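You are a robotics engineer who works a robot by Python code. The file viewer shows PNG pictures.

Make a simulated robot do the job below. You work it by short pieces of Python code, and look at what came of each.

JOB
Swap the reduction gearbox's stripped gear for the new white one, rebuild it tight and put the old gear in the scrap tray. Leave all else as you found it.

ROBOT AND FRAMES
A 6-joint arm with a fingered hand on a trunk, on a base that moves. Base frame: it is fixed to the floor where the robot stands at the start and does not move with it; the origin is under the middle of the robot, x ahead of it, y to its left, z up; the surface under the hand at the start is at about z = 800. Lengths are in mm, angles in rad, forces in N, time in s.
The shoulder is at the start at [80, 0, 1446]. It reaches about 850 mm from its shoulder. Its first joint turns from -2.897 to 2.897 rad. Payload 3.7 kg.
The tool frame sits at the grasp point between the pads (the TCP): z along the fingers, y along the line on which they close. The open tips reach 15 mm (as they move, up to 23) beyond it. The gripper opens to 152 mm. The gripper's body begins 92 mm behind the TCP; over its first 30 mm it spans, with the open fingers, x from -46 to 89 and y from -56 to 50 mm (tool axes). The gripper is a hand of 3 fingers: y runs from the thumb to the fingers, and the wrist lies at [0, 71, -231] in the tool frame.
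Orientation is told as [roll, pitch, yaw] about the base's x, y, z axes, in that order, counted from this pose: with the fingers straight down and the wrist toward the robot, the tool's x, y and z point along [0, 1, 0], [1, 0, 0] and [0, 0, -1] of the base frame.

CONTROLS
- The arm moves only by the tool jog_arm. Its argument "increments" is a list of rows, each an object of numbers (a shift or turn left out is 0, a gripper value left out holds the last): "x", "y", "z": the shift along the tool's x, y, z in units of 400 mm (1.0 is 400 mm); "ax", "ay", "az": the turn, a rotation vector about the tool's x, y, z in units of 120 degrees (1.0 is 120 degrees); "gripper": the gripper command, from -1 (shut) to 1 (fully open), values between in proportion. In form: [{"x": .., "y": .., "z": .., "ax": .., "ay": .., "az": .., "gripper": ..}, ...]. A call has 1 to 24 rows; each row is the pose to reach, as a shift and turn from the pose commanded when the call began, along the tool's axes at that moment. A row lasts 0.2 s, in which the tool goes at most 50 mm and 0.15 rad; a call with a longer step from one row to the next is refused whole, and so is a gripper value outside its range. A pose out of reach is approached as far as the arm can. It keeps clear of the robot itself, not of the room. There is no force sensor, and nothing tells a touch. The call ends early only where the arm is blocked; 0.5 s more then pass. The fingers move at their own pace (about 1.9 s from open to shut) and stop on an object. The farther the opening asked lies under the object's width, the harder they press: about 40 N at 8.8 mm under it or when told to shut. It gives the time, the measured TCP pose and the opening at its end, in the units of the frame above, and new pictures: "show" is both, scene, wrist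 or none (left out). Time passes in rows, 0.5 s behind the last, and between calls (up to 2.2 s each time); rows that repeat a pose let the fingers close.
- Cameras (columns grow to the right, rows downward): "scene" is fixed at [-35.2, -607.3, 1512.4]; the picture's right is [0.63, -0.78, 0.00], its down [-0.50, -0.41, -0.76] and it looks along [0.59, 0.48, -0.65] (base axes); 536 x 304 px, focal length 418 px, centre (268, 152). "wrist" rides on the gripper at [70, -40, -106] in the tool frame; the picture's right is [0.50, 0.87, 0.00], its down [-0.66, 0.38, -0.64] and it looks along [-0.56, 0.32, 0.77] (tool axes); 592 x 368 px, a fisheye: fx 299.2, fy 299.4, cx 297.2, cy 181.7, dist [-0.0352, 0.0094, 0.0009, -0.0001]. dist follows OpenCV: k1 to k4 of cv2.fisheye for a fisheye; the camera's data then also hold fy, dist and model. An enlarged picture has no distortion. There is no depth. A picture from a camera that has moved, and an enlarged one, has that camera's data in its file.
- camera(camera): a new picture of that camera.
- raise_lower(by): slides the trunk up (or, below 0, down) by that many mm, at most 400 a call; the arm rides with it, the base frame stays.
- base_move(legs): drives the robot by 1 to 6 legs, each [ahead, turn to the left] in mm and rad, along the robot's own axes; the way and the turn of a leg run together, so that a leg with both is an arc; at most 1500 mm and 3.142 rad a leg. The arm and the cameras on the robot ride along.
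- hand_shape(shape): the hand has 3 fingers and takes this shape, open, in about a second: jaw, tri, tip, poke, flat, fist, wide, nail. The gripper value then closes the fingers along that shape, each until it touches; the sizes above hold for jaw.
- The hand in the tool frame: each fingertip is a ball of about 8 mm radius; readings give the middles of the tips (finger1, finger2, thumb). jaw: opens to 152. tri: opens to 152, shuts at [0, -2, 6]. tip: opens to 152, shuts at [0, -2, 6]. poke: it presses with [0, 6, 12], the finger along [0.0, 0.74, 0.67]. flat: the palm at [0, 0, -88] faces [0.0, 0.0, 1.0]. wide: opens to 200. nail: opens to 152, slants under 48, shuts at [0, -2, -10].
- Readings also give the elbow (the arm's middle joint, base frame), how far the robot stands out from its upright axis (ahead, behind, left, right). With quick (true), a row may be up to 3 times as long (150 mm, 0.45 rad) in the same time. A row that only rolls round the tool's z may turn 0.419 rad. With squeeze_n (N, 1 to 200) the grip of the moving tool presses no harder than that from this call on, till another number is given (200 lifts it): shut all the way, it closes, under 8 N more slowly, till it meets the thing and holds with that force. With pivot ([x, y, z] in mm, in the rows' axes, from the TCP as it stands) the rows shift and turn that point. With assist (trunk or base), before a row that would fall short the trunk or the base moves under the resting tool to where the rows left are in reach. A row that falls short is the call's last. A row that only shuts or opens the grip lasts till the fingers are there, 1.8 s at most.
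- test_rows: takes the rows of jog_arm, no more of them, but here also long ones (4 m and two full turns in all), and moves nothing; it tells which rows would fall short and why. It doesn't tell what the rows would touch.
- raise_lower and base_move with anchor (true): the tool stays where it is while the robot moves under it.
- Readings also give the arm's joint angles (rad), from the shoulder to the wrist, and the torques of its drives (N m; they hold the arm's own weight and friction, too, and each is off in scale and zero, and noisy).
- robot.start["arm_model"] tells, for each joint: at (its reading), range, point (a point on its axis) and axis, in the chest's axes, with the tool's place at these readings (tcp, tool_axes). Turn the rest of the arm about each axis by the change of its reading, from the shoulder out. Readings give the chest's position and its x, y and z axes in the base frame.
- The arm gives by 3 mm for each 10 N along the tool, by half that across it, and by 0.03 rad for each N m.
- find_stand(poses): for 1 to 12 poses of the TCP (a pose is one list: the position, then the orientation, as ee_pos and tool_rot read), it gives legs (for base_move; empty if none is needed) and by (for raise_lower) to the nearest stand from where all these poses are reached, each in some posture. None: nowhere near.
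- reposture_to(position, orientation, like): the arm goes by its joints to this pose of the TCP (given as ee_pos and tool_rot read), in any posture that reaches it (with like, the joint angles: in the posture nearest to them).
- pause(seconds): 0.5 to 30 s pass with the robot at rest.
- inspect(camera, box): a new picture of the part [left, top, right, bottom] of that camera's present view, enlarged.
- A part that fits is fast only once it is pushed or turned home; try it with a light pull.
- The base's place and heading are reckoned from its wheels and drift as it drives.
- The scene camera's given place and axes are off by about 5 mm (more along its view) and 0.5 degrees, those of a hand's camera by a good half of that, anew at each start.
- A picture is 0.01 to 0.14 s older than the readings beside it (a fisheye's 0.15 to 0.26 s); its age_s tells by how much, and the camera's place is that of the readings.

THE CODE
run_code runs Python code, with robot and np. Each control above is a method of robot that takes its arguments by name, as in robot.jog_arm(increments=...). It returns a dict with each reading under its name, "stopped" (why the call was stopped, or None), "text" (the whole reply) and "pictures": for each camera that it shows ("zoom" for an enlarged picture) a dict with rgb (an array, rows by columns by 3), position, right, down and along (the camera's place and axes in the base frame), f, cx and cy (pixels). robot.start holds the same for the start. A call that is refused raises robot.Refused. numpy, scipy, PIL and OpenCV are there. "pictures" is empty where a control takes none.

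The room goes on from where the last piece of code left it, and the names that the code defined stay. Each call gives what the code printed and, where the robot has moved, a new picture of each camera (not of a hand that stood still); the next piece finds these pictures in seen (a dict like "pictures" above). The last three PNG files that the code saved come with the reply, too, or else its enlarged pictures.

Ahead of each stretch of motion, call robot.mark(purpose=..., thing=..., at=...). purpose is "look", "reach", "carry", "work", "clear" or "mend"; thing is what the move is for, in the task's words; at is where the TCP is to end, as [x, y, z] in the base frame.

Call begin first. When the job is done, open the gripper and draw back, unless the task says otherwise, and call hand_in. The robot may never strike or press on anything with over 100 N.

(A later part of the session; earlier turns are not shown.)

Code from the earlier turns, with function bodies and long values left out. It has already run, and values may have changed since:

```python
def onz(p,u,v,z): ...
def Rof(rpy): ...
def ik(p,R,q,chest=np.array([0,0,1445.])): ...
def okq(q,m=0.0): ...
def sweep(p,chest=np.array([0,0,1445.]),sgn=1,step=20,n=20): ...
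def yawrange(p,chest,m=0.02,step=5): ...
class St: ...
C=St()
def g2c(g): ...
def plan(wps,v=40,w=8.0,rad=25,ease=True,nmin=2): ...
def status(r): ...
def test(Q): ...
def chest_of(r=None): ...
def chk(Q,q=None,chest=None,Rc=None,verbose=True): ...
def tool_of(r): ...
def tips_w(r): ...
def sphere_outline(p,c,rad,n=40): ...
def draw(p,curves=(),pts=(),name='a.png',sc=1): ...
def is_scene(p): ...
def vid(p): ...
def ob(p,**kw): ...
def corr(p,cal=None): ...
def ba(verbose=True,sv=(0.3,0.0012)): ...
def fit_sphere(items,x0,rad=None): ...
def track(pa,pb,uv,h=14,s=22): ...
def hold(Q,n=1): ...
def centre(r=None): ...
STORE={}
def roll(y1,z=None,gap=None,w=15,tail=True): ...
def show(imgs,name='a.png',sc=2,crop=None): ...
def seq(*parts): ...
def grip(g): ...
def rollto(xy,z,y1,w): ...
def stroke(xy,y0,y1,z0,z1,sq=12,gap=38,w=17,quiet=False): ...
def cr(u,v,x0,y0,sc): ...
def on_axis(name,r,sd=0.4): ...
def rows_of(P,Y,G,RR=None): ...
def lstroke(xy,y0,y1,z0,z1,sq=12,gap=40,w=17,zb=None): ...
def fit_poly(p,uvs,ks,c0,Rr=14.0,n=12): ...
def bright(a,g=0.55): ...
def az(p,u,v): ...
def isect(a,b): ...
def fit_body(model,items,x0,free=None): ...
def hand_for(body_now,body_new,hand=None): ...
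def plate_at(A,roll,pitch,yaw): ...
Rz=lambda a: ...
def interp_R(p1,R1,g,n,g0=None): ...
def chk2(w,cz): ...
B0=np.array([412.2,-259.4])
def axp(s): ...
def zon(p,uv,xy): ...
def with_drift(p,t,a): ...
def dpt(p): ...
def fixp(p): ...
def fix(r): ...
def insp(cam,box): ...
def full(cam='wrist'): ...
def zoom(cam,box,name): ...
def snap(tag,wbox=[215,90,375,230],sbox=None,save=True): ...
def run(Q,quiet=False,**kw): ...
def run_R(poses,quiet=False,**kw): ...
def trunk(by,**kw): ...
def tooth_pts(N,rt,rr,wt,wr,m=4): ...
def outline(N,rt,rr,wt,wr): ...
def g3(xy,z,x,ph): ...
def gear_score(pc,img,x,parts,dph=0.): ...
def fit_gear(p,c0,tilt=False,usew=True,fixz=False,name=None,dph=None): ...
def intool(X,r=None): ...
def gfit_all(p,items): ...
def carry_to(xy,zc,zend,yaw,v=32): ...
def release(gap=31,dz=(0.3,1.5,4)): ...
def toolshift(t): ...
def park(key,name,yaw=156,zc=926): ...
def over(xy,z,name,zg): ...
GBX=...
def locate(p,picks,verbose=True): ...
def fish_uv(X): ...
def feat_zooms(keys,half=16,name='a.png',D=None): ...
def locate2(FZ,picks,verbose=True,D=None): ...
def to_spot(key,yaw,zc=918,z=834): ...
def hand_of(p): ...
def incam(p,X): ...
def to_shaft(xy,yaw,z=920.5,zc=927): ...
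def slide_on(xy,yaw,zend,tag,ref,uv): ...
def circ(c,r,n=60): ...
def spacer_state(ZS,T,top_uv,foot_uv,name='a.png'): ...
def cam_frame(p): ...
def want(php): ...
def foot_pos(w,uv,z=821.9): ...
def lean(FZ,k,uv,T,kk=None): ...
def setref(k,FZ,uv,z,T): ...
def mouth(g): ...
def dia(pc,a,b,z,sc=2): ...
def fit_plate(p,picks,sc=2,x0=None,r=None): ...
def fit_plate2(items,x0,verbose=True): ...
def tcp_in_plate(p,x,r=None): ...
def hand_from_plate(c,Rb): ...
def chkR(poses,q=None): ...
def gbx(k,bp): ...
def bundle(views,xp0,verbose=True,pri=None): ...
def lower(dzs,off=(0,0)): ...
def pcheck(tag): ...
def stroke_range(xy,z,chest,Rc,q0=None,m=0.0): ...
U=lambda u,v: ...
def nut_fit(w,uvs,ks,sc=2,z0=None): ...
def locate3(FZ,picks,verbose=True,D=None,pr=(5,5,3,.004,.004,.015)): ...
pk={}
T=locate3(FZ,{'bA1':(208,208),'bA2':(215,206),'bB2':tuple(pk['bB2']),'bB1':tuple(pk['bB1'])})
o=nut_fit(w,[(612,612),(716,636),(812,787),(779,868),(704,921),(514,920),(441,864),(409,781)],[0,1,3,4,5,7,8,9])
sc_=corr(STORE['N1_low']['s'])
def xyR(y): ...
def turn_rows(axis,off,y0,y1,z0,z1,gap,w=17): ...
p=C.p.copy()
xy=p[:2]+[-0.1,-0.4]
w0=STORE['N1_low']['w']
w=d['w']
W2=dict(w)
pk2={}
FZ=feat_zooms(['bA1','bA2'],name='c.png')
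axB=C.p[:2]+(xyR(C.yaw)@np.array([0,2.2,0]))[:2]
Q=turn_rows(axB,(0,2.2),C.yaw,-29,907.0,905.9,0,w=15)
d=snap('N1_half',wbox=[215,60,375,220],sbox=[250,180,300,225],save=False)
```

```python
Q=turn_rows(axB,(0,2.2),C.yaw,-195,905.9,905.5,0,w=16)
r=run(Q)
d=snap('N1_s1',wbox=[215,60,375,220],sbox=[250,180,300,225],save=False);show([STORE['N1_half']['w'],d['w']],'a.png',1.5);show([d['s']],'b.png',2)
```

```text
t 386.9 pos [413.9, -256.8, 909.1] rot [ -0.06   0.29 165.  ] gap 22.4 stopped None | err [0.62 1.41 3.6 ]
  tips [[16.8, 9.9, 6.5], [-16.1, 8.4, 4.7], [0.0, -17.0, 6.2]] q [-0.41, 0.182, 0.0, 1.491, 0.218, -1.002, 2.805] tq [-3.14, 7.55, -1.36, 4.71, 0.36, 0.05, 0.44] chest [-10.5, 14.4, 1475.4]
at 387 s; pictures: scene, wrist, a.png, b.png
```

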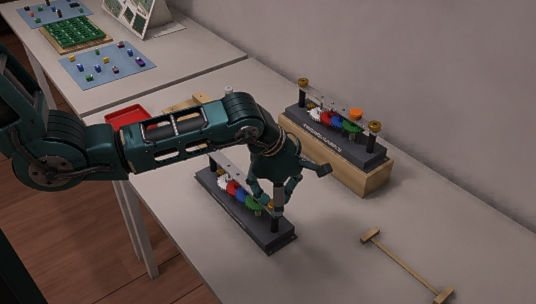

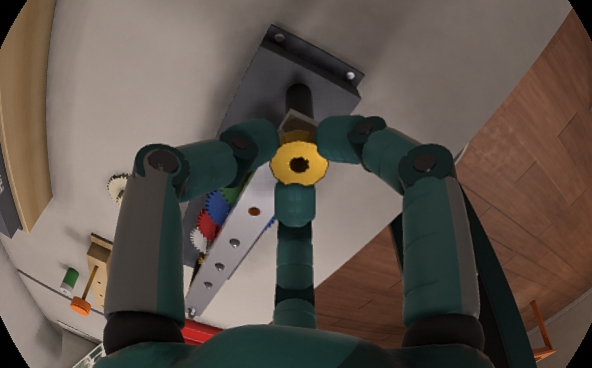

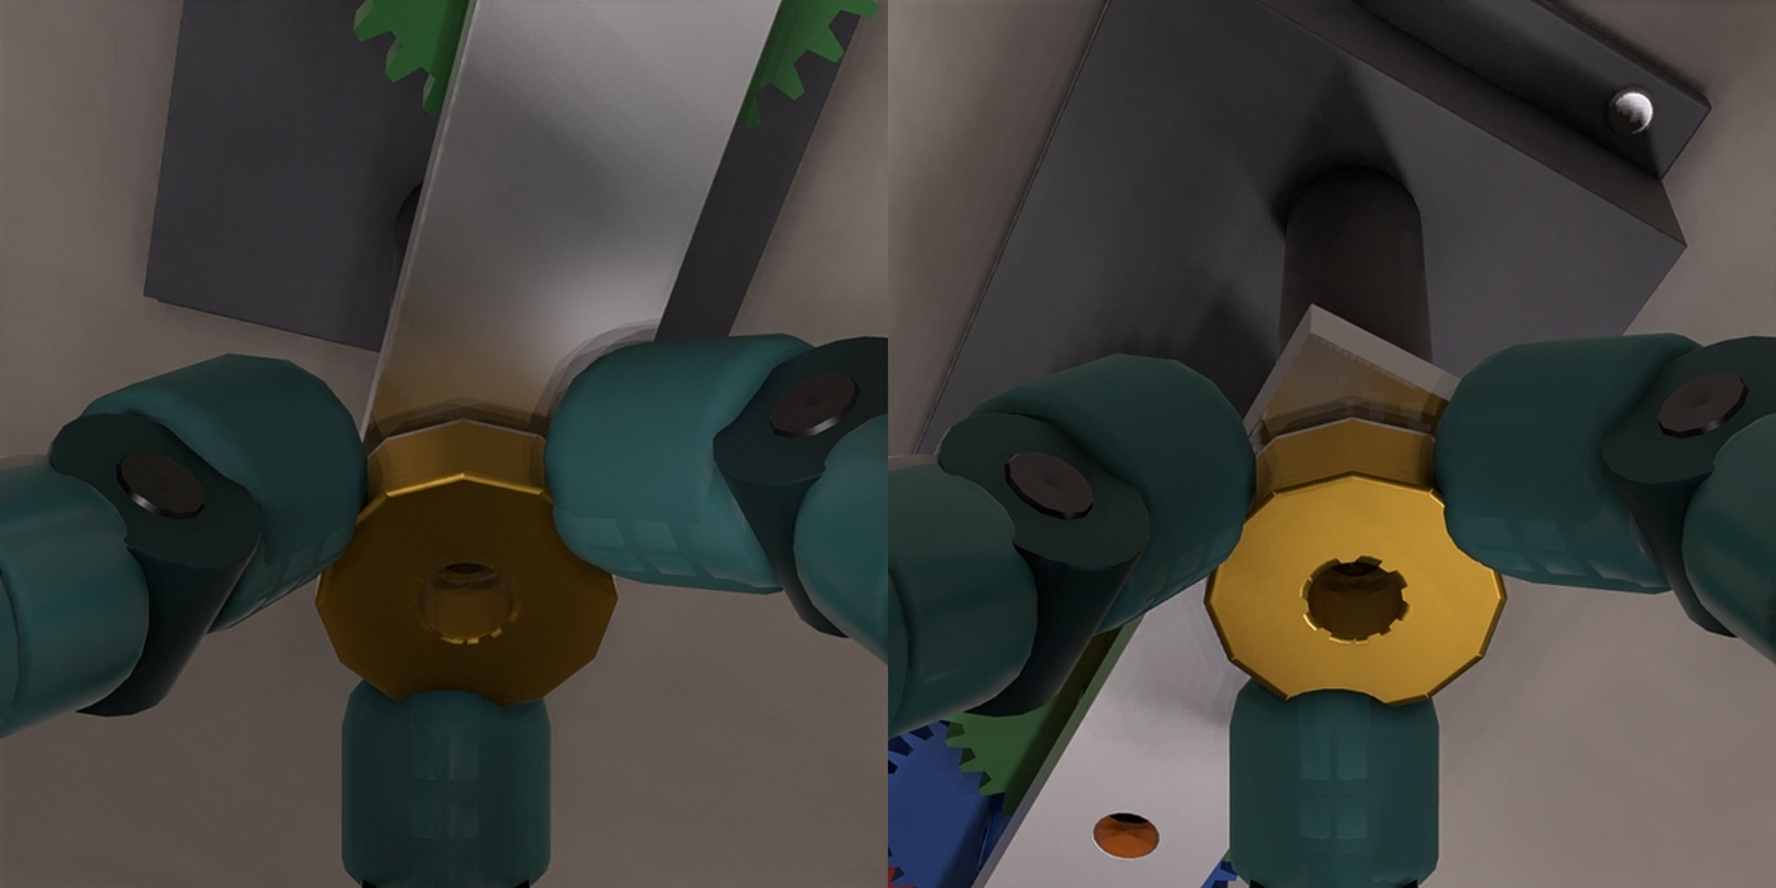

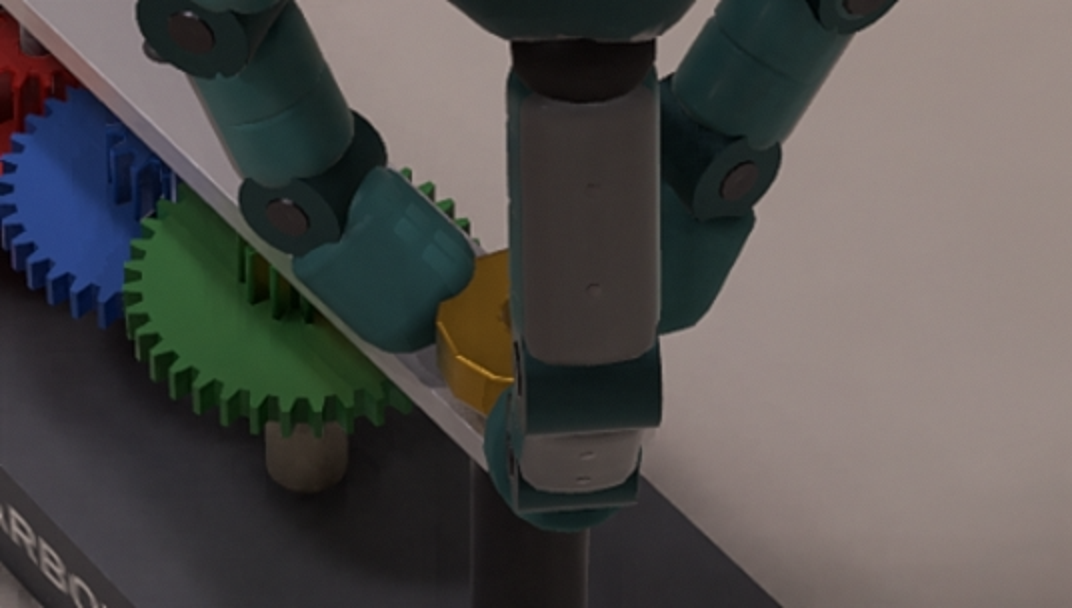

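```python
def back_swing(axis,z,y1,gap=39,w=22):
    o=C.p[:2].copy();Q=turn_rows(axis,(0,0),C.yaw,y1,C.p[2]+0.6,z,gap,w=w)
    Q[0,:2]=0.5*(Q[0,:2]+o)
    return np.vstack([[[*C.p,C.yaw,gap]],Q,Q[-1:]])
axB2=np.array([411.2,-258.3])
Q=back_swing(axB2,905.0,139);print(len(Q));assert chk(Q,verbose=False)[0]
r=run(Q)
d=snap('N1_o2',wbox=[215,60,375,220],sbox=[250,180,300,225],save=False)
show([STORE[k]['w'] for k in ('N1_on','N1_half','N1_s1','N1_o2')],'a.png',3,crop=[240,340,380,450]);show([STORE['N1_on']['s'],d['s']],'b.png',3,crop=[170,80,370,270]);show([d['w']],'c.png',2)
```

```text
19
t 391.9 pos [410.6, -258.3, 906.6] rot [ -0.34   0.4  138.98] gap 39.2 stopped None | err [-0.6  0.   1.6]
  tips [[23.7, 13.7, 5.5], [-24.7, 14.5, 6.5], [-0.5, -27.9, 6.2]] q [-0.496, 0.173, 0.0, 1.497, -0.192, -0.988, -2.84] tq [-2.64, 10.17, -1.2, 5.82, 0.06, 0.55, 0.25] chest [-10.2, 14.3, 1475.4]
at 392 s; pictures: scene, wrist, a.png, b.png, c.png
```

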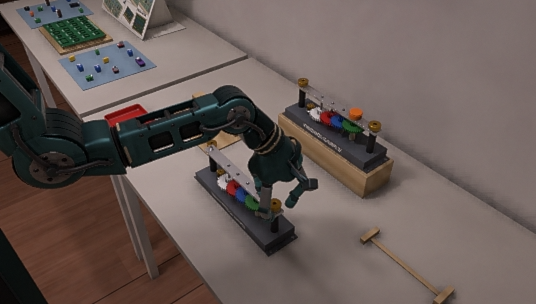

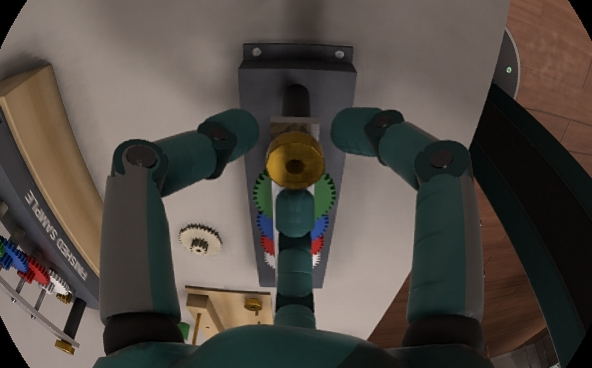

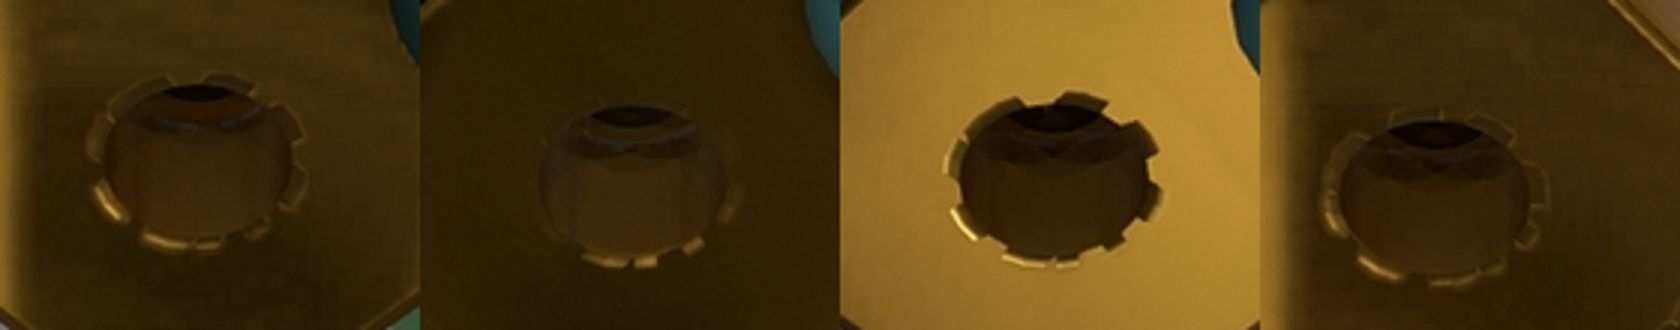

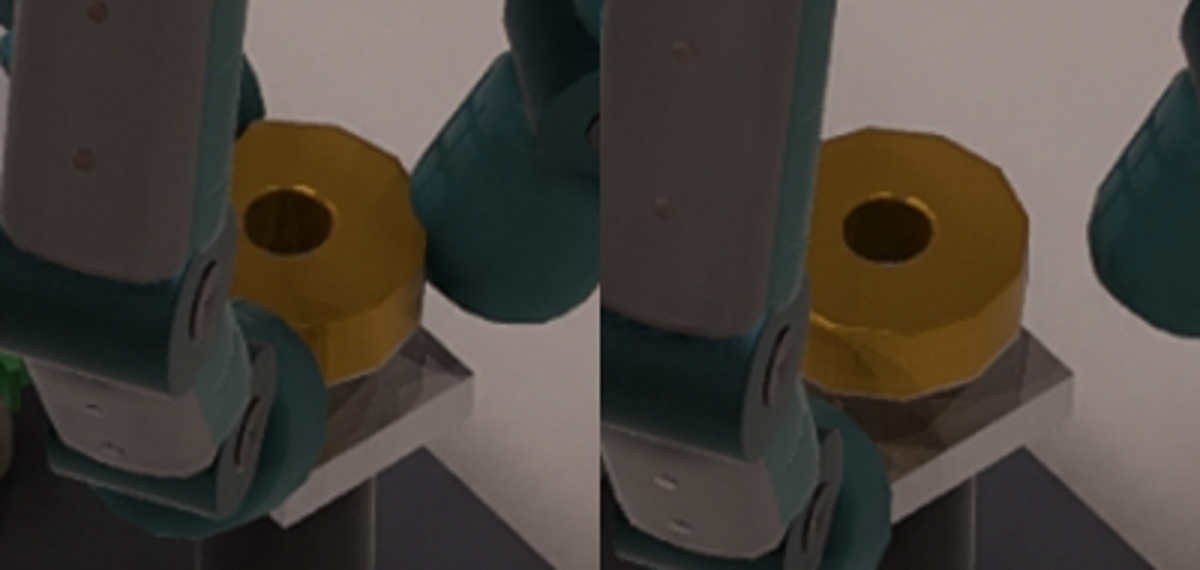

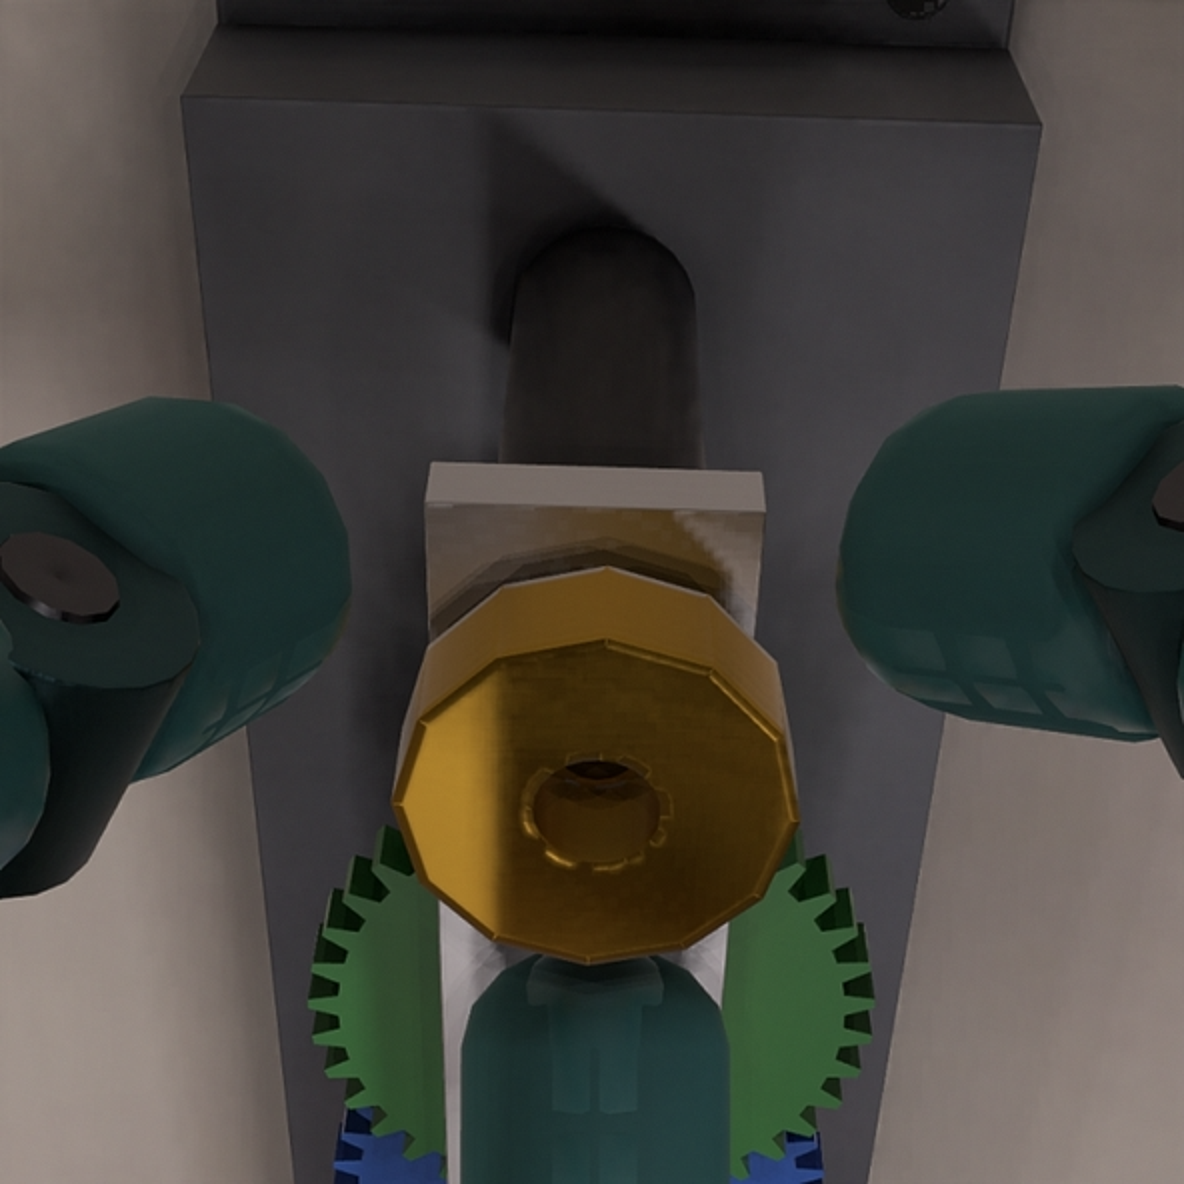

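```python
w=STORE['N1_o2']['w']
o=nut_fit(w,[(607,640),(711,670),(783,735),(799,820),(766,898),(687,952),(589,965),(494,938),(420,881),(393,803),(420,722),(502,661)],range(12))
dv=(xyR(C.yaw)@np.r_[incam(w,o[0])[:2],0])[:2];print(dv)
axB2=C.p[:2]+0.6*dv;print(axB2)
def full_stroke(axis,z0,z1,y0,y1,sq,tag,sbox,w=16.5):
    Q=np.array([[*axis,z0,y0,C.gap],[*axis,z0,y0,0],[*axis,z0,y0,0]])
    run(Q,squeeze_n=sq,quiet=True);a=snap(tag+'g',wbox=[235,110,355,215],save=False)
    r=run(turn_rows(axis,(0,0),y0,y1,z0,z1,0,w=w),squeeze_n=sq);b=snap(tag+'e',wbox=[235,110,355,215],sbox=sbox,save=False)
    return a,b
SB=[250,180,300,225]
a,b=full_stroke(axB2,905.0,904.2,139,-196,12,'N1_2',SB)
r=run(back_swing(axB2,904.2,139));d=snap('N1_o3',wbox=[215,60,375,220],sbox=SB,save=False)
show([a['w'],b['w']],'a.png',1.5);show([STORE['N1_o2']['s'],d['s']],'b.png',3,crop=[170,80,370,270])
```

```text
nut [ 410.34 -255.69  901.71] normal [0. 0. 1.] phase 16.6 rms 1.23 in hand [-0.55  1.57  4.13]
[-0.83  1.44]
[ 410.7  -257.43]
t 399.2 pos [411.7, -258.5, 904.9] rot [ -0.23   0.17 164.14] gap 22.7 stopped None | err [ 1.   -1.07  0.7 ]
  tips [[15.8, 8.9, 5.9], [-15.3, 8.9, 4.7], [-0.1, -19.2, 6.2]] q [-0.408, 0.171, 0.0, 1.496, 0.213, -0.995, 2.815] tq [-2.91, 10.6, -1.47, 7.03, 0.52, 0.33, 0.4] chest [-9.3, 12.0, 1476.0]
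t 404.9 pos [409.6, -256.1, 905.4] rot [ -0.11   0.17 138.93] gap 40.2 stopped None | err [-1.1   1.33  1.2 ]
  tips [[23.7, 14.4, 5.9], [-23.9, 13.7, 6.4], [-0.3, -28.0, 5.9]] q [-0.499, 0.171, 0.0, 1.496, -0.197, -0.991, -2.833] tq [-2.66, 9.81, -1.34, 5.92, -0.09, 0.58, 0.32] chest [-10.3, 13.4, 1476.8]
at 405 s; pictures: scene, wrist, a.png, b.png
```

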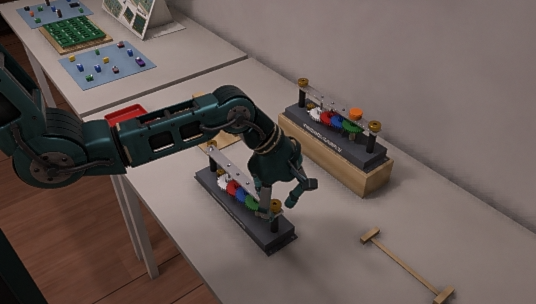

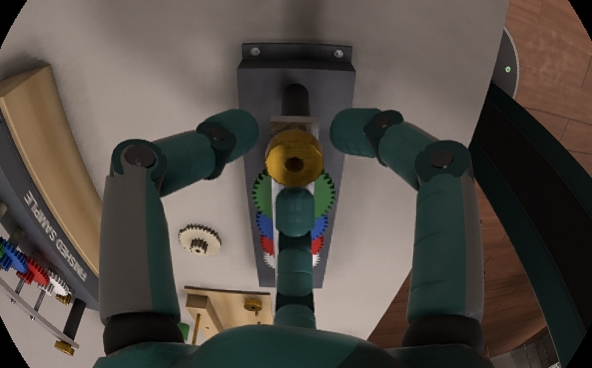

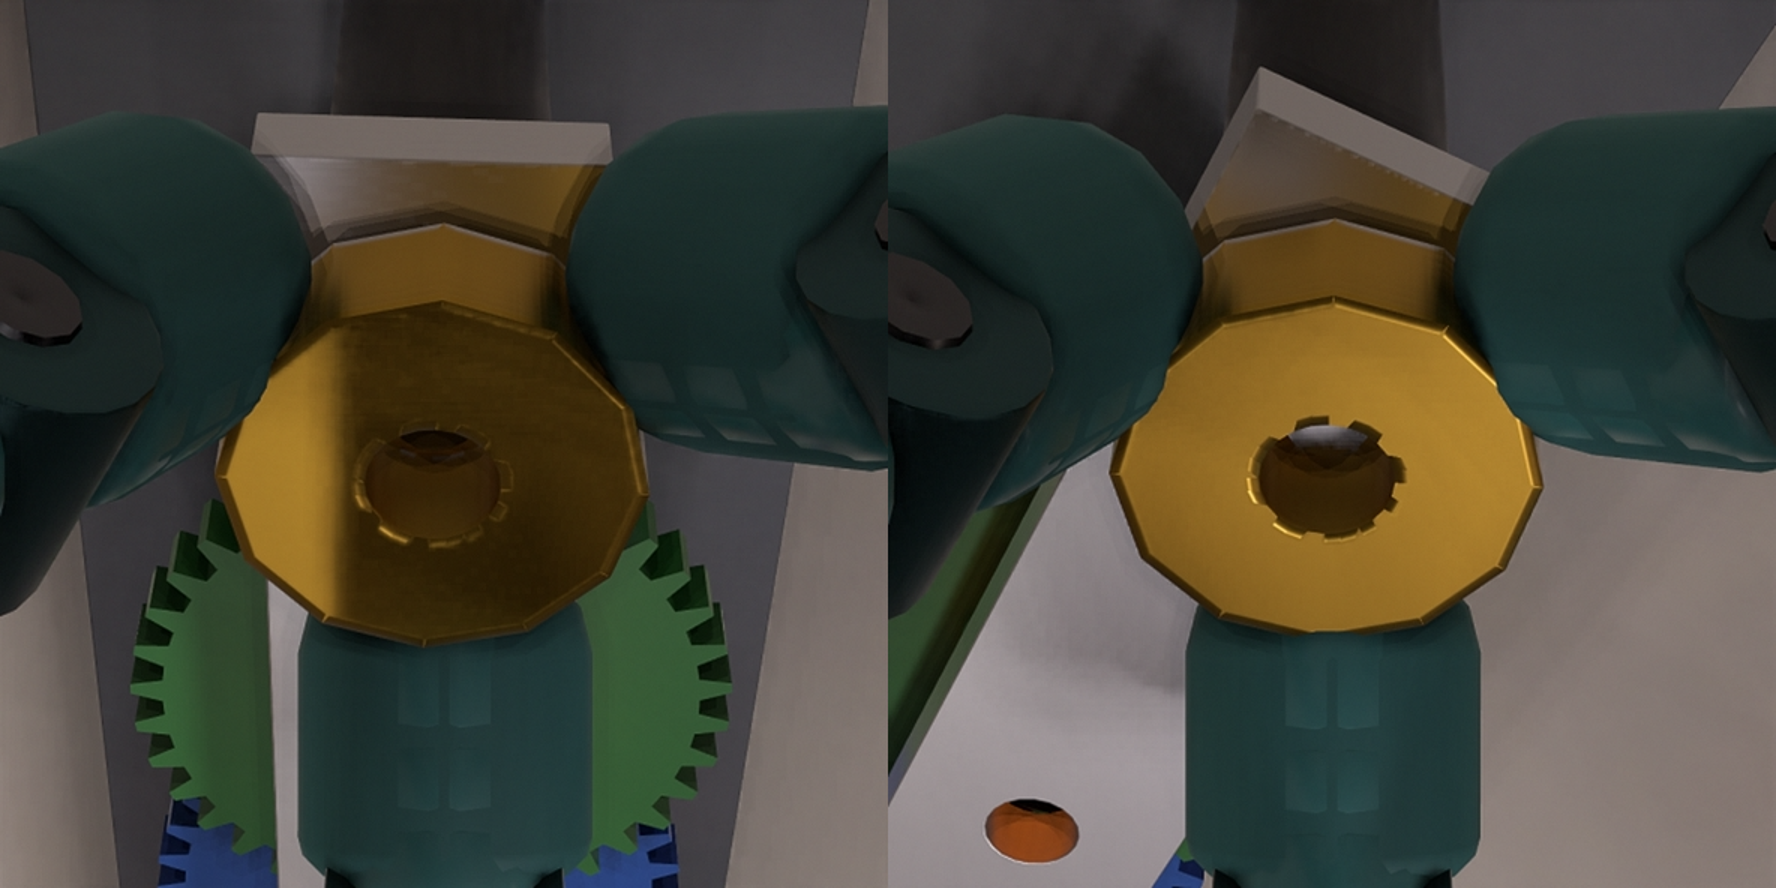

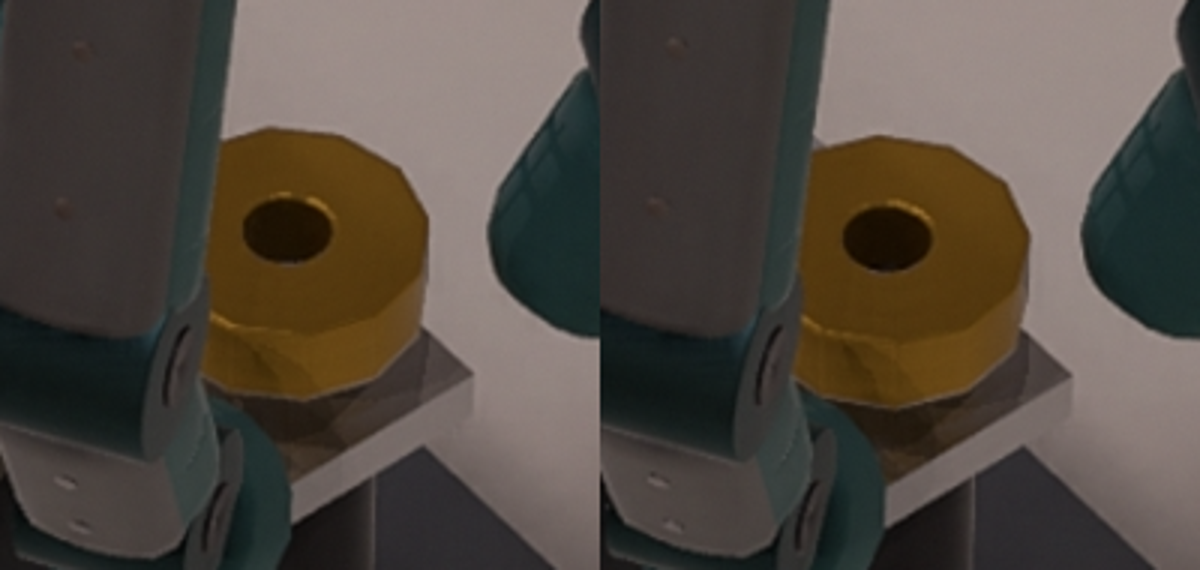

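```python
import inspect as _i
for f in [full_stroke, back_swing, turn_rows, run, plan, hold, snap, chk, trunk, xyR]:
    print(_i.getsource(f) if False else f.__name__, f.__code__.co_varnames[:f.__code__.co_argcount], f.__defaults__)
print(C.p, C.yaw, C.gap, axB2)
print({k:(v if k not in('pictures','text') else None) for k,v in C.last.items()})
snap('N1_now',sbox=SB)
```

```text
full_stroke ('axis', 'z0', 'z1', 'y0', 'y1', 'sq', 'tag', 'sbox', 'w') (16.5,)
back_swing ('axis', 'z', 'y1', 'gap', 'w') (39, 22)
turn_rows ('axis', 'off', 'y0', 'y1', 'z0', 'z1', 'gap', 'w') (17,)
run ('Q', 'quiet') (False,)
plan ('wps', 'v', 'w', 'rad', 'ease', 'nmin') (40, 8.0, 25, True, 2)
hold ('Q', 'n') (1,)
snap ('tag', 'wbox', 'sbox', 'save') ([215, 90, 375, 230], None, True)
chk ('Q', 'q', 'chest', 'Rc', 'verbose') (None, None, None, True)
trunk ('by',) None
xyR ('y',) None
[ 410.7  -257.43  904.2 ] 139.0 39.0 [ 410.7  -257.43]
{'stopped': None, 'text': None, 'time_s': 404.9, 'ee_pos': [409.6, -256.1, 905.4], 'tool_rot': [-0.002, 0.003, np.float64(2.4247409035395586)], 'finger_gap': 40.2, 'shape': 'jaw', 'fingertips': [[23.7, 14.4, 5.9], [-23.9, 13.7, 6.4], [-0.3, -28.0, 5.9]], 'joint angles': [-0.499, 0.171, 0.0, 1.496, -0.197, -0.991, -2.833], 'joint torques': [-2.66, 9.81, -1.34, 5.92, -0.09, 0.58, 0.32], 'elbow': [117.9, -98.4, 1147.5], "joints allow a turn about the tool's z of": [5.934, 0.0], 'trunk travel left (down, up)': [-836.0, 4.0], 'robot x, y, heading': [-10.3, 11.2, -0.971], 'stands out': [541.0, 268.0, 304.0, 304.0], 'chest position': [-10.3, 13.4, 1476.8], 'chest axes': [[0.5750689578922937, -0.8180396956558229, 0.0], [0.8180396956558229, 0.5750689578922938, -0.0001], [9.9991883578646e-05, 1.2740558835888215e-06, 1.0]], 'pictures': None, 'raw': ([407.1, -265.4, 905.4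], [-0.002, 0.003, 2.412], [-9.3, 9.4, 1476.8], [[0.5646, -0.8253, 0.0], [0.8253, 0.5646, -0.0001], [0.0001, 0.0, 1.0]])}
at 405 s; pictures: a.png, b.png
```

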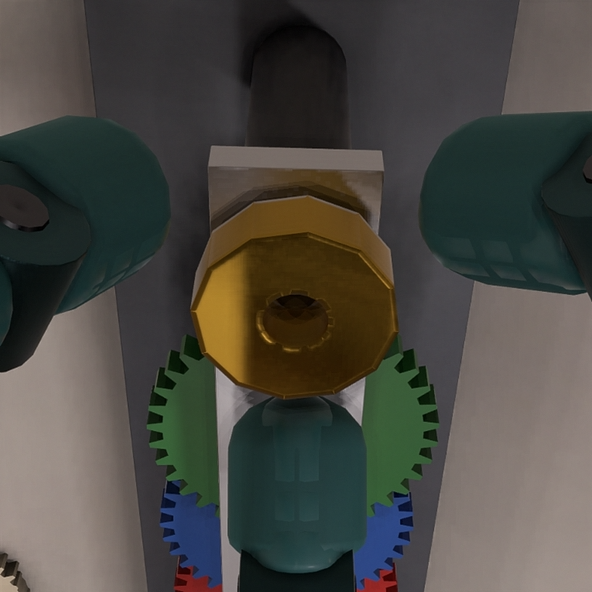

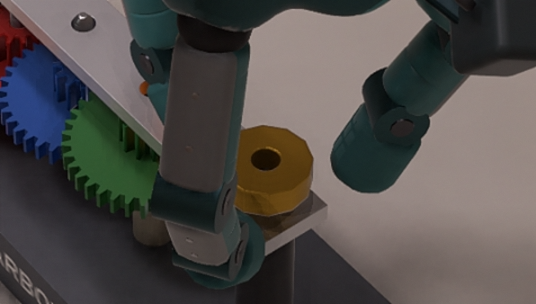

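```python
robot.mark(purpose="work",thing="gearbox nut (screw it down on its stud)",at=[410.7,-257.4,903.4])
g3,e3=full_stroke(axB2,904.2,903.4,139,-196,12,'N1_s3',SB)
print(C.last['joint torques'],C.last['ee_pos'],C.last['finger_gap'])
```

```text
t 411.4 pos [411.8, -258.9, 905.0] rot [ -0.46  -0.23 163.91] gap 25.1 stopped None | err [ 1.1  -1.47  1.6 ]
  tips [[16.6, 9.4, 6.2], [-16.1, 9.3, 4.9], [-0.4, -18.4, 4.8]] q [-0.407, 0.178, 0.0, 1.485, 0.213, -0.997, 2.82] tq [-3.5, 8.53, -1.21, 5.53, 0.58, -0.02, 0.54] chest [-9.0, 13.3, 1476.4]
[-3.5, 8.53, -1.21, 5.53, 0.58, -0.02, 0.54] [411.8, -258.9, 905.0] 25.1
at 411 s; pictures: scene, wrist, 719_zoom.png, 721_zoom.png, 722_zoom.png
```

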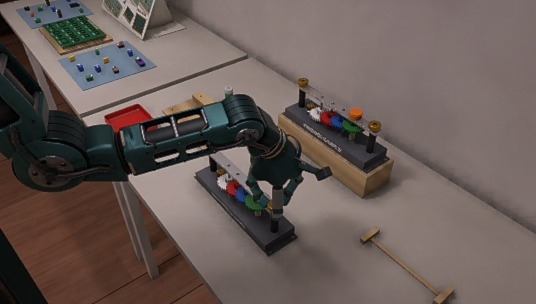

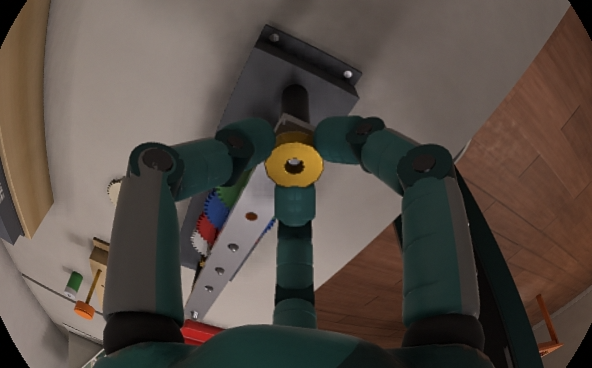

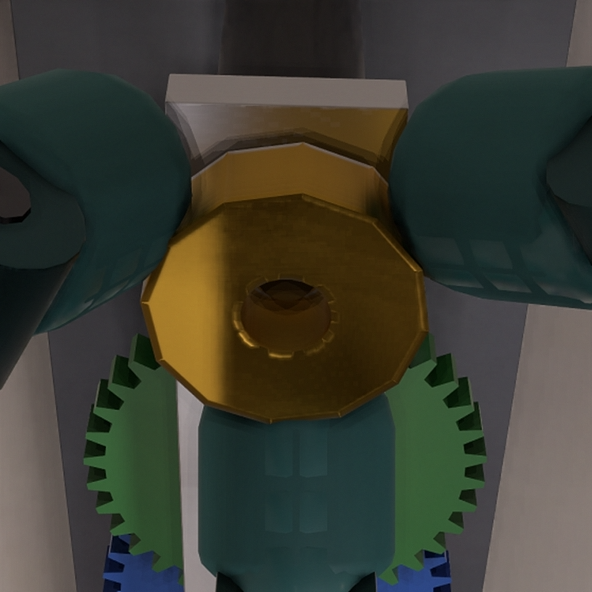

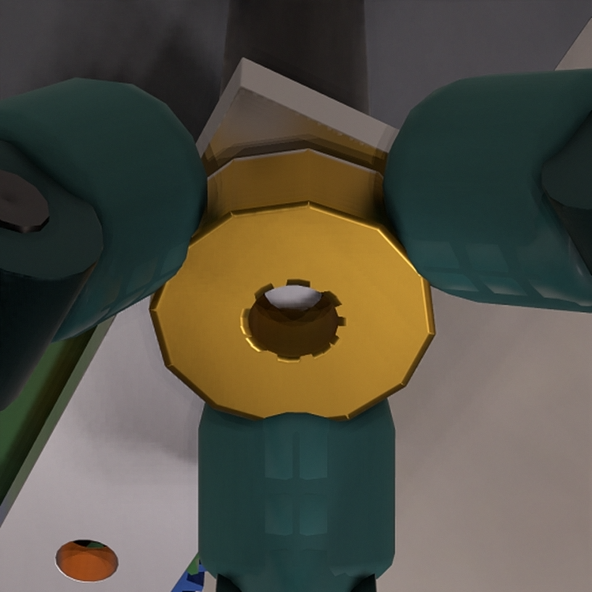

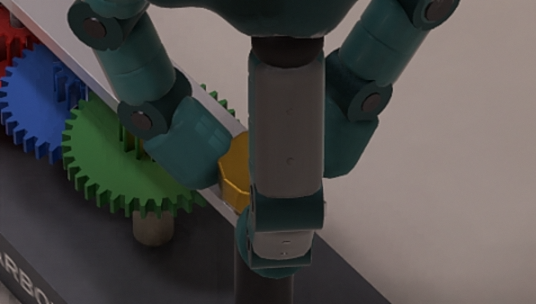

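```python
robot.mark(purpose="reach",thing="gearbox nut (regrip for the next stroke)",at=[410.7,-257.4,904.0])
run(back_swing(axB2,904.0,139))
snap('N1_o4',sbox=SB)
print(type(STORE['N1_o3']), STORE['N1_o3'].keys() if isinstance(STORE['N1_o3'],dict) else len(STORE['N1_o3']))
```

```text
t 416.2 pos [410.4, -255.4, 905.6] rot [  0.17   0.17 139.27] gap 37.8 stopped None | err [-0.3   2.03  1.6 ]
  tips [[24.5, 14.4, 6.1], [-25.2, 14.0, 5.8], [-0.6, -28.8, 7.0]] q [-0.499, 0.175, 0.0, 1.494, -0.195, -0.993, -2.841] tq [-1.85, 10.41, -1.06, 6.21, 0.07, 0.54, 0.25] chest [-10.3, 14.0, 1474.9]
<class 'dict'> dict_keys(['r', 'w', 's'])
at 416 s; pictures: scene, wrist, a.png, b.png
```

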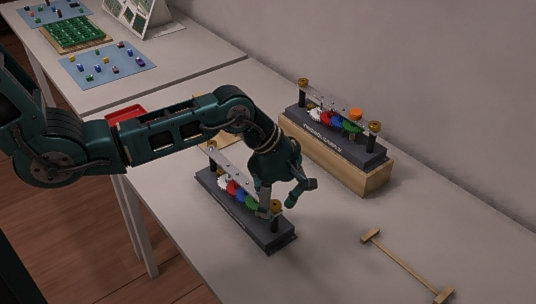

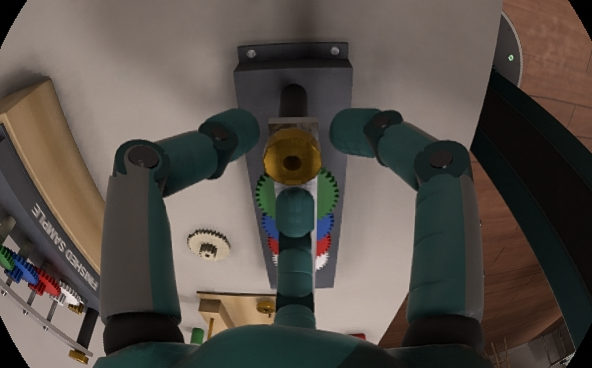

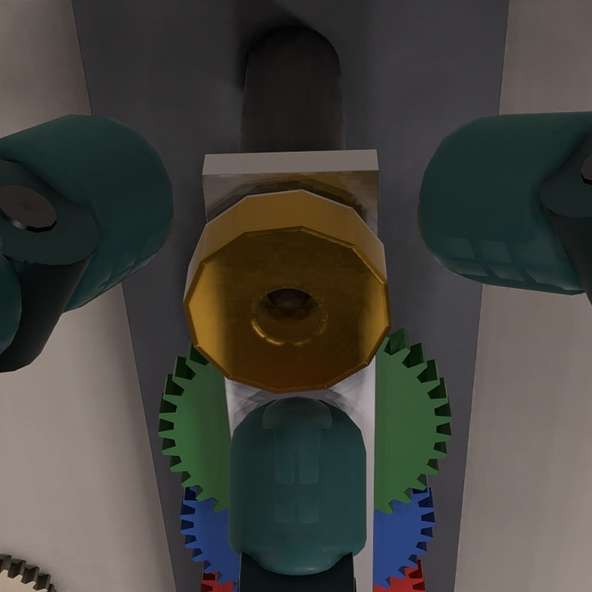

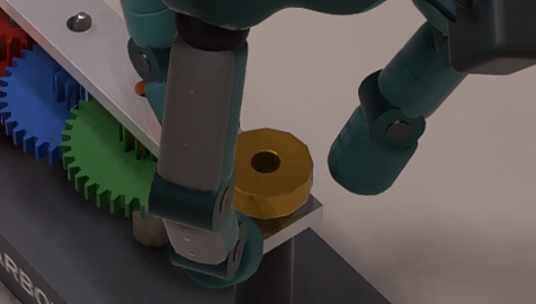

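```python
robot.mark(purpose="work",thing="gearbox nut (screw it tight)",at=[410.7,-257.4,903.2])
g4,e4=full_stroke(axB2,903.6,903.2,139,-31,22,'N1_s4',SB)
```

```text
t 421.0 pos [409.3, -256.4, 905.4] rot [ -0.11  -0.06 -31.36] gap 21.5 stopped None | err [-1.4   1.03  2.2 ]
  tips [[16.2, 10.3, 4.3], [-16.3, 8.4, 5.3], [0.1, -17.5, 5.2]] q [-0.449, 0.752, 0.0, 0.497, 0.024, -1.946, 0.038] tq [-2.08, 14.4, -1.39, 3.98, 0.39, -0.8, 0.12] chest [-10.2, 13.5, 1475.9]
at 421 s; pictures: scene, wrist, 729_zoom.png, 731_zoom.png, 732_zoom.png
```

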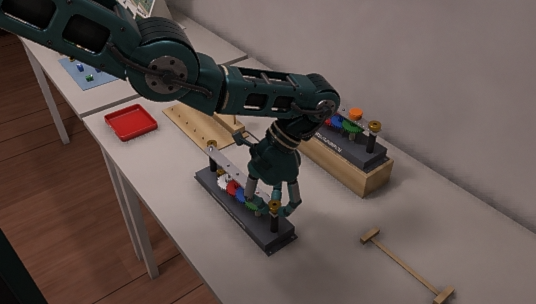

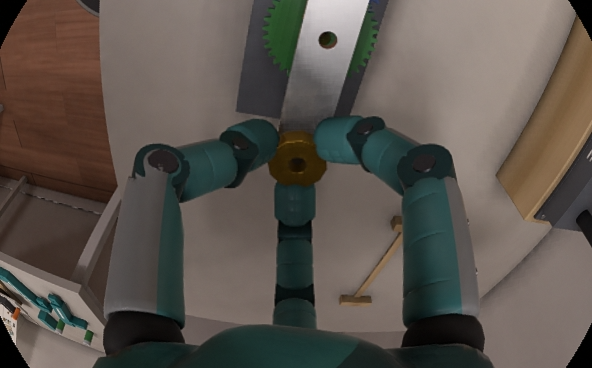

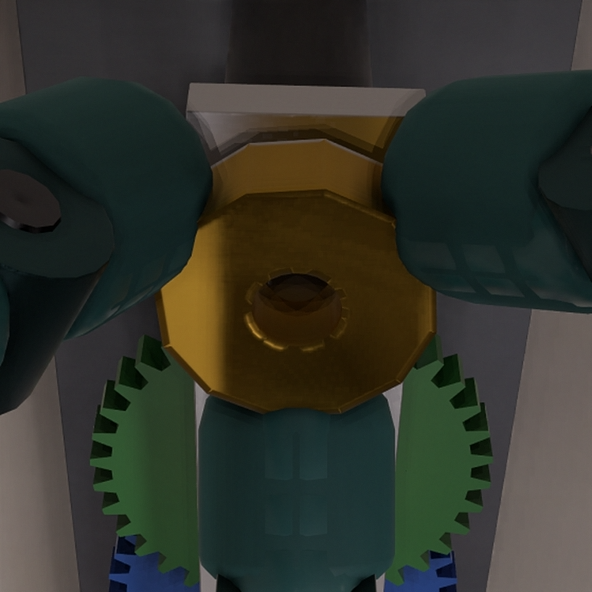

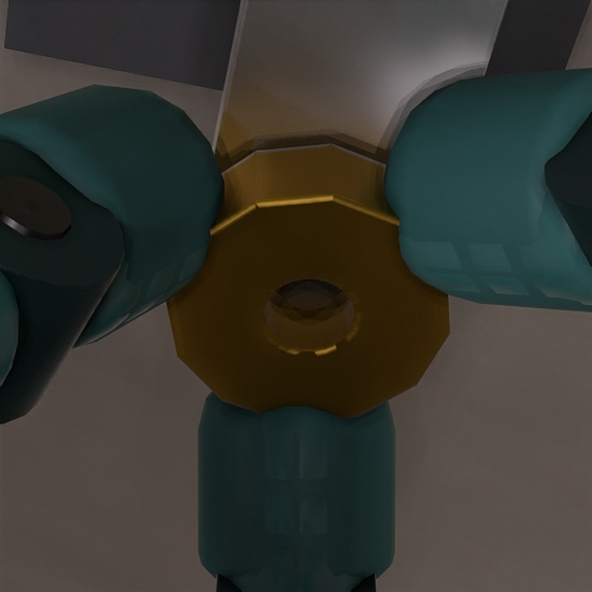

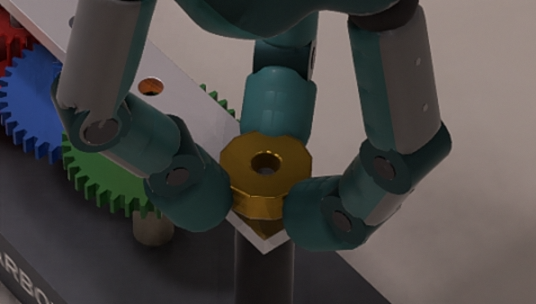

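```python
Q=hold(turn_rows(axB2,np.zeros(2),-31,-100,903.2,903.0,0,14),1)
print(len(Q),Q[0],Q[-1])
```

```text
7 [ 410.7  -257.43  903.18  -39.28    0.  ] [ 410.7  -257.43  903.   -100.      0.  ]
at 421 s; pictures: none, as the robot has not moved
```

```python
run(Q)
snap('N1_s4b',wbox=[235,100,355,220],sbox=SB)
```

```text
t 422.6 pos [399.9, -253.3, 905.3] rot [ -0.69   0.11 -99.88] gap 21.3 stopped None | err [-10.8    4.13   2.3 ]
  tips [[23.6, 14.3, 7.1], [-7.2, 3.3, 0.7], [0.0, -11.8, 3.4]] q [-0.304, 0.492, 0.0, 0.988, 0.623, -1.813, 1.143] tq [-4.29, 20.82, -1.76, 8.76, 2.53, 3.26, -1.36] chest [-12.5, 14.7, 1477.0]
at 423 s; pictures: scene, wrist, a.png, b.png
```

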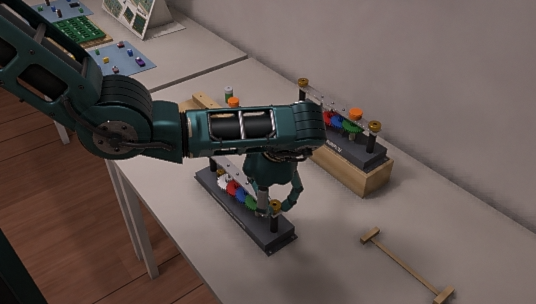

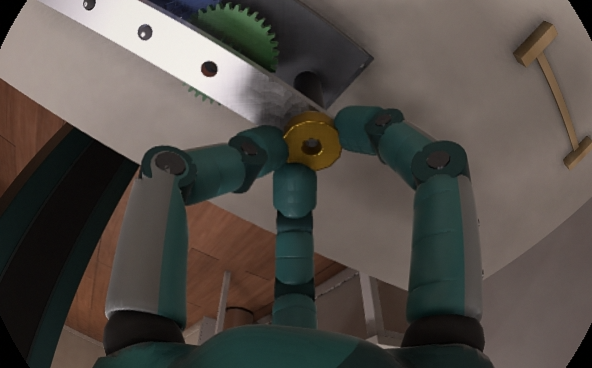

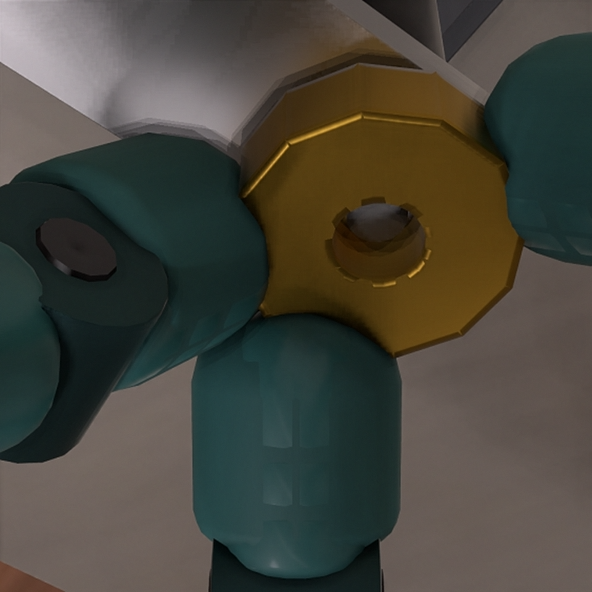

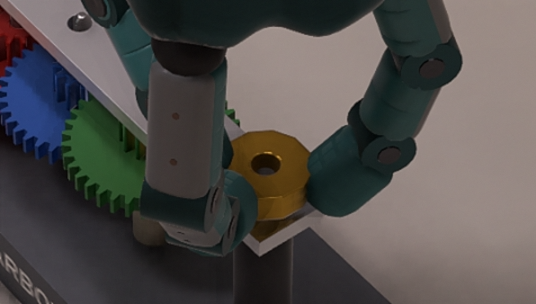

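```python
print(C.last.get('text'))
r=robot.camera(camera='wrist')
print(r['text'])
for k in ['N1_s4_grip','N1_s4_end']:
    print(k, k in STORE)
print([k for k in STORE if k.startswith('N1')])
```

```text
time_s: 422.6
ee_pos: [397.5, -262.5, 905.3]
tool_rot: [-0.012, 0.002, -1.756]
finger_gap: 21.3
shape: jaw
fingertips: [[23.6, 14.3, 7.1], [-7.2, 3.3, 0.7], [0.0, -11.8, 3.4]]
joint angles: [-0.304, 0.492, 0.0, 0.988, 0.623, -1.813, 1.143]
joint torques: [-4.29, 20.82, -1.76, 8.76, 2.53, 3.26, -1.36]
elbow: [188.9, -173.7, 1190.1]
joints allow a turn about the tool's z of: [1.745, -4.189]
trunk travel left (down, up): [-836.0, 4.0]
robot x, y, heading: [-10.4, 11.3, -0.971]
stands out: [562.0, 268.0, 304.0, 304.0]
chest position: [-11.5, 10.8, 1477.0]
chest axes: [[0.5644, -0.8255, 0.0025], [0.8255, 0.5644, 0.0017], [-0.0028, 0.0011, 1.0]]
taken
N1_s4_grip False
N1_s4_end False
['N1_over', 'N1_grip', 'N1_overstud', 'N1_low', 'N1_on', 'N1_half', 'N1_s1', 'N1_o2', 'N1_2g', 'N1_2e', 'N1_o3', 'N1_now', 'N1_s3g', 'N1_s3e', 'N1_o4', 'N1_s4g', 'N1_s4e', 'N1_s4b']
at 423 s; pictures: none, as the robot has not moved
```

```python
robot.mark(purpose="reach",thing="gearbox nut (lower grip for the final tightening)",at=[410.7,-257.4,901.0])
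Q=[np.array([*axB2,903.4,-100,39]),np.array([*axB2,904.0,-104,39])]
Q+=list(turn_rows(axB2,np.zeros(2),-104,-148,904.0,904.0,39,14))
Q+=[np.array([*axB2,902.0,-150,39]),np.array([*axB2,901.0,-150,39]),np.array([*axB2,901.0,-150,39])]
Q=np.array(Q);print(np.round(Q,1))
run(Q)
snap('N1_o5',wbox=[235,100,355,220],sbox=SB)
```

```text
[[ 410.7 -257.4  903.4 -100.    39. ]
 [ 410.7 -257.4  904.  -104.    39. ]
 [ 410.7 -257.4  904.  -110.6   39. ]
 [ 410.7 -257.4  904.  -121.6   39. ]
 [ 410.7 -257.4  904.  -132.6   39. ]
 [ 410.7 -257.4  904.  -143.6   39. ]
 [ 410.7 -257.4  904.  -148.    39. ]
 [ 410.7 -257.4  902.  -150.    39. ]
 [ 410.7 -257.4  901.  -150.    39. ]
 [ 410.7 -257.4  901.  -150.    39. ]]
t 425.5 pos [410.8, -257.3, 902.9] rot [  -0.11    0.06 -150.02] gap 40.5 stopped None | err [0.1  0.13 1.9 ]
  tips [[23.5, 14.6, 5.7], [-23.7, 14.2, 6.0], [-0.3, -27.8, 5.9]] q [-0.3, 0.291, 0.0, 1.312, 0.656, -1.351, 1.897] tq [-2.11, 11.58, -1.14, 5.82, 0.69, 0.03, 0.17] chest [-8.9, 14.2, 1476.4]
at 426 s; pictures: scene, wrist, a.png, b.png
```

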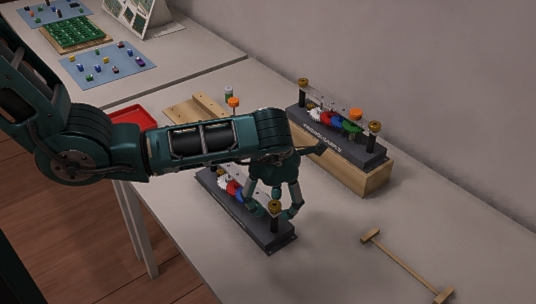

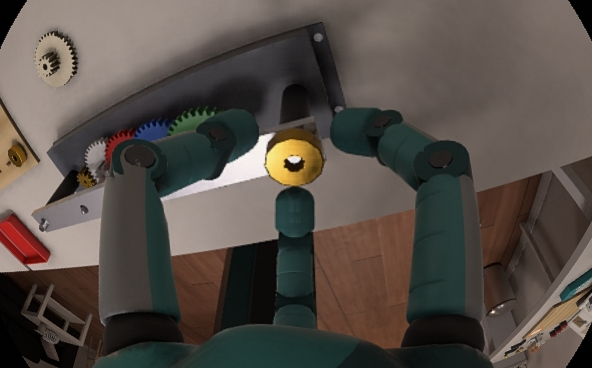

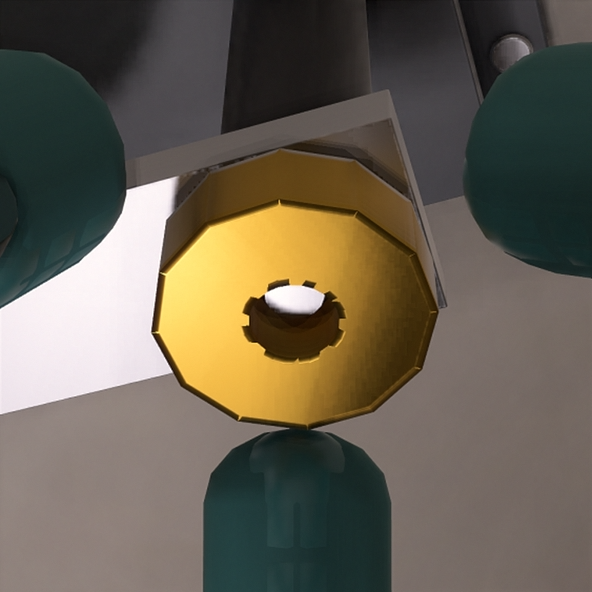

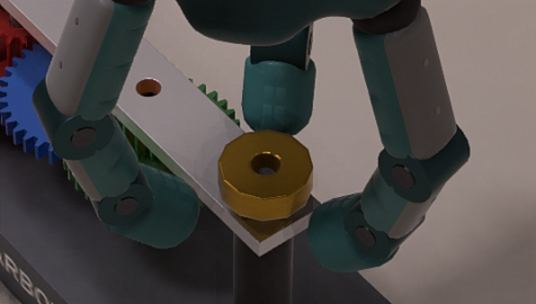

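```python
robot.mark(purpose="work",thing="gearbox nut (tighten it firmly)",at=[410.7,-257.4,901.0])
run(np.array([[*axB2,901.0,-150,0]]*2),squeeze_n=26)
snap('N1_t0',wbox=[235,100,355,220],sbox=SB,save=False)
run(np.array([[*axB2,901.0,-155,0],[*axB2,901.0,-161,0],[*axB2,901.0,-166,0],[*axB2,901.0,-168,0],[*axB2,901.0,-168,0]]))
snap('N1_t1',wbox=[235,100,355,220],sbox=SB,save=False)
from PIL import Image
a=np.hstack([STORE['N1_t0']['w']['rgb'],STORE['N1_t1']['w']['rgb']]);Image.fromarray(a).save('a.png')
b=np.hstack([STORE['N1_t0']['s']['rgb'],STORE['N1_t1']['s']['rgb']]);Image.fromarray(b).save('b.png')
```

```text
t 426.9 pos [410.6, -256.5, 902.4] rot [   0.      0.23 -150.24] gap 21.6 stopped None | err [-0.1   0.93  1.4 ]
  tips [[15.8, 9.3, 6.2], [-16.7, 9.6, 7.1], [0.4, -19.2, 6.4]] q [-0.3, 0.29, 0.0, 1.312, 0.66, -1.347, 1.895] tq [-1.86, 10.81, -1.37, 5.52, 0.34, -0.29, 0.25] chest [-9.2, 14.0, 1476.8]
t 428.5 pos [410.2, -256.1, 902.3] rot [  -0.34    0.17 -167.55] gap 22.3 stopped None | err [-0.5   1.33  1.3 ]
  tips [[15.8, 9.3, 6.2], [-15.2, 8.9, 6.1], [0.4, -19.2, 6.4]] q [-0.33, 0.232, 0.0, 1.396, 0.552, -1.182, 2.203] tq [-2.51, 12.32, -1.28, 6.28, 0.93, 0.52, 0.4] chest [-9.3, 13.7, 1477.0]
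at 429 s; pictures: scene, wrist, a.png, b.png
```

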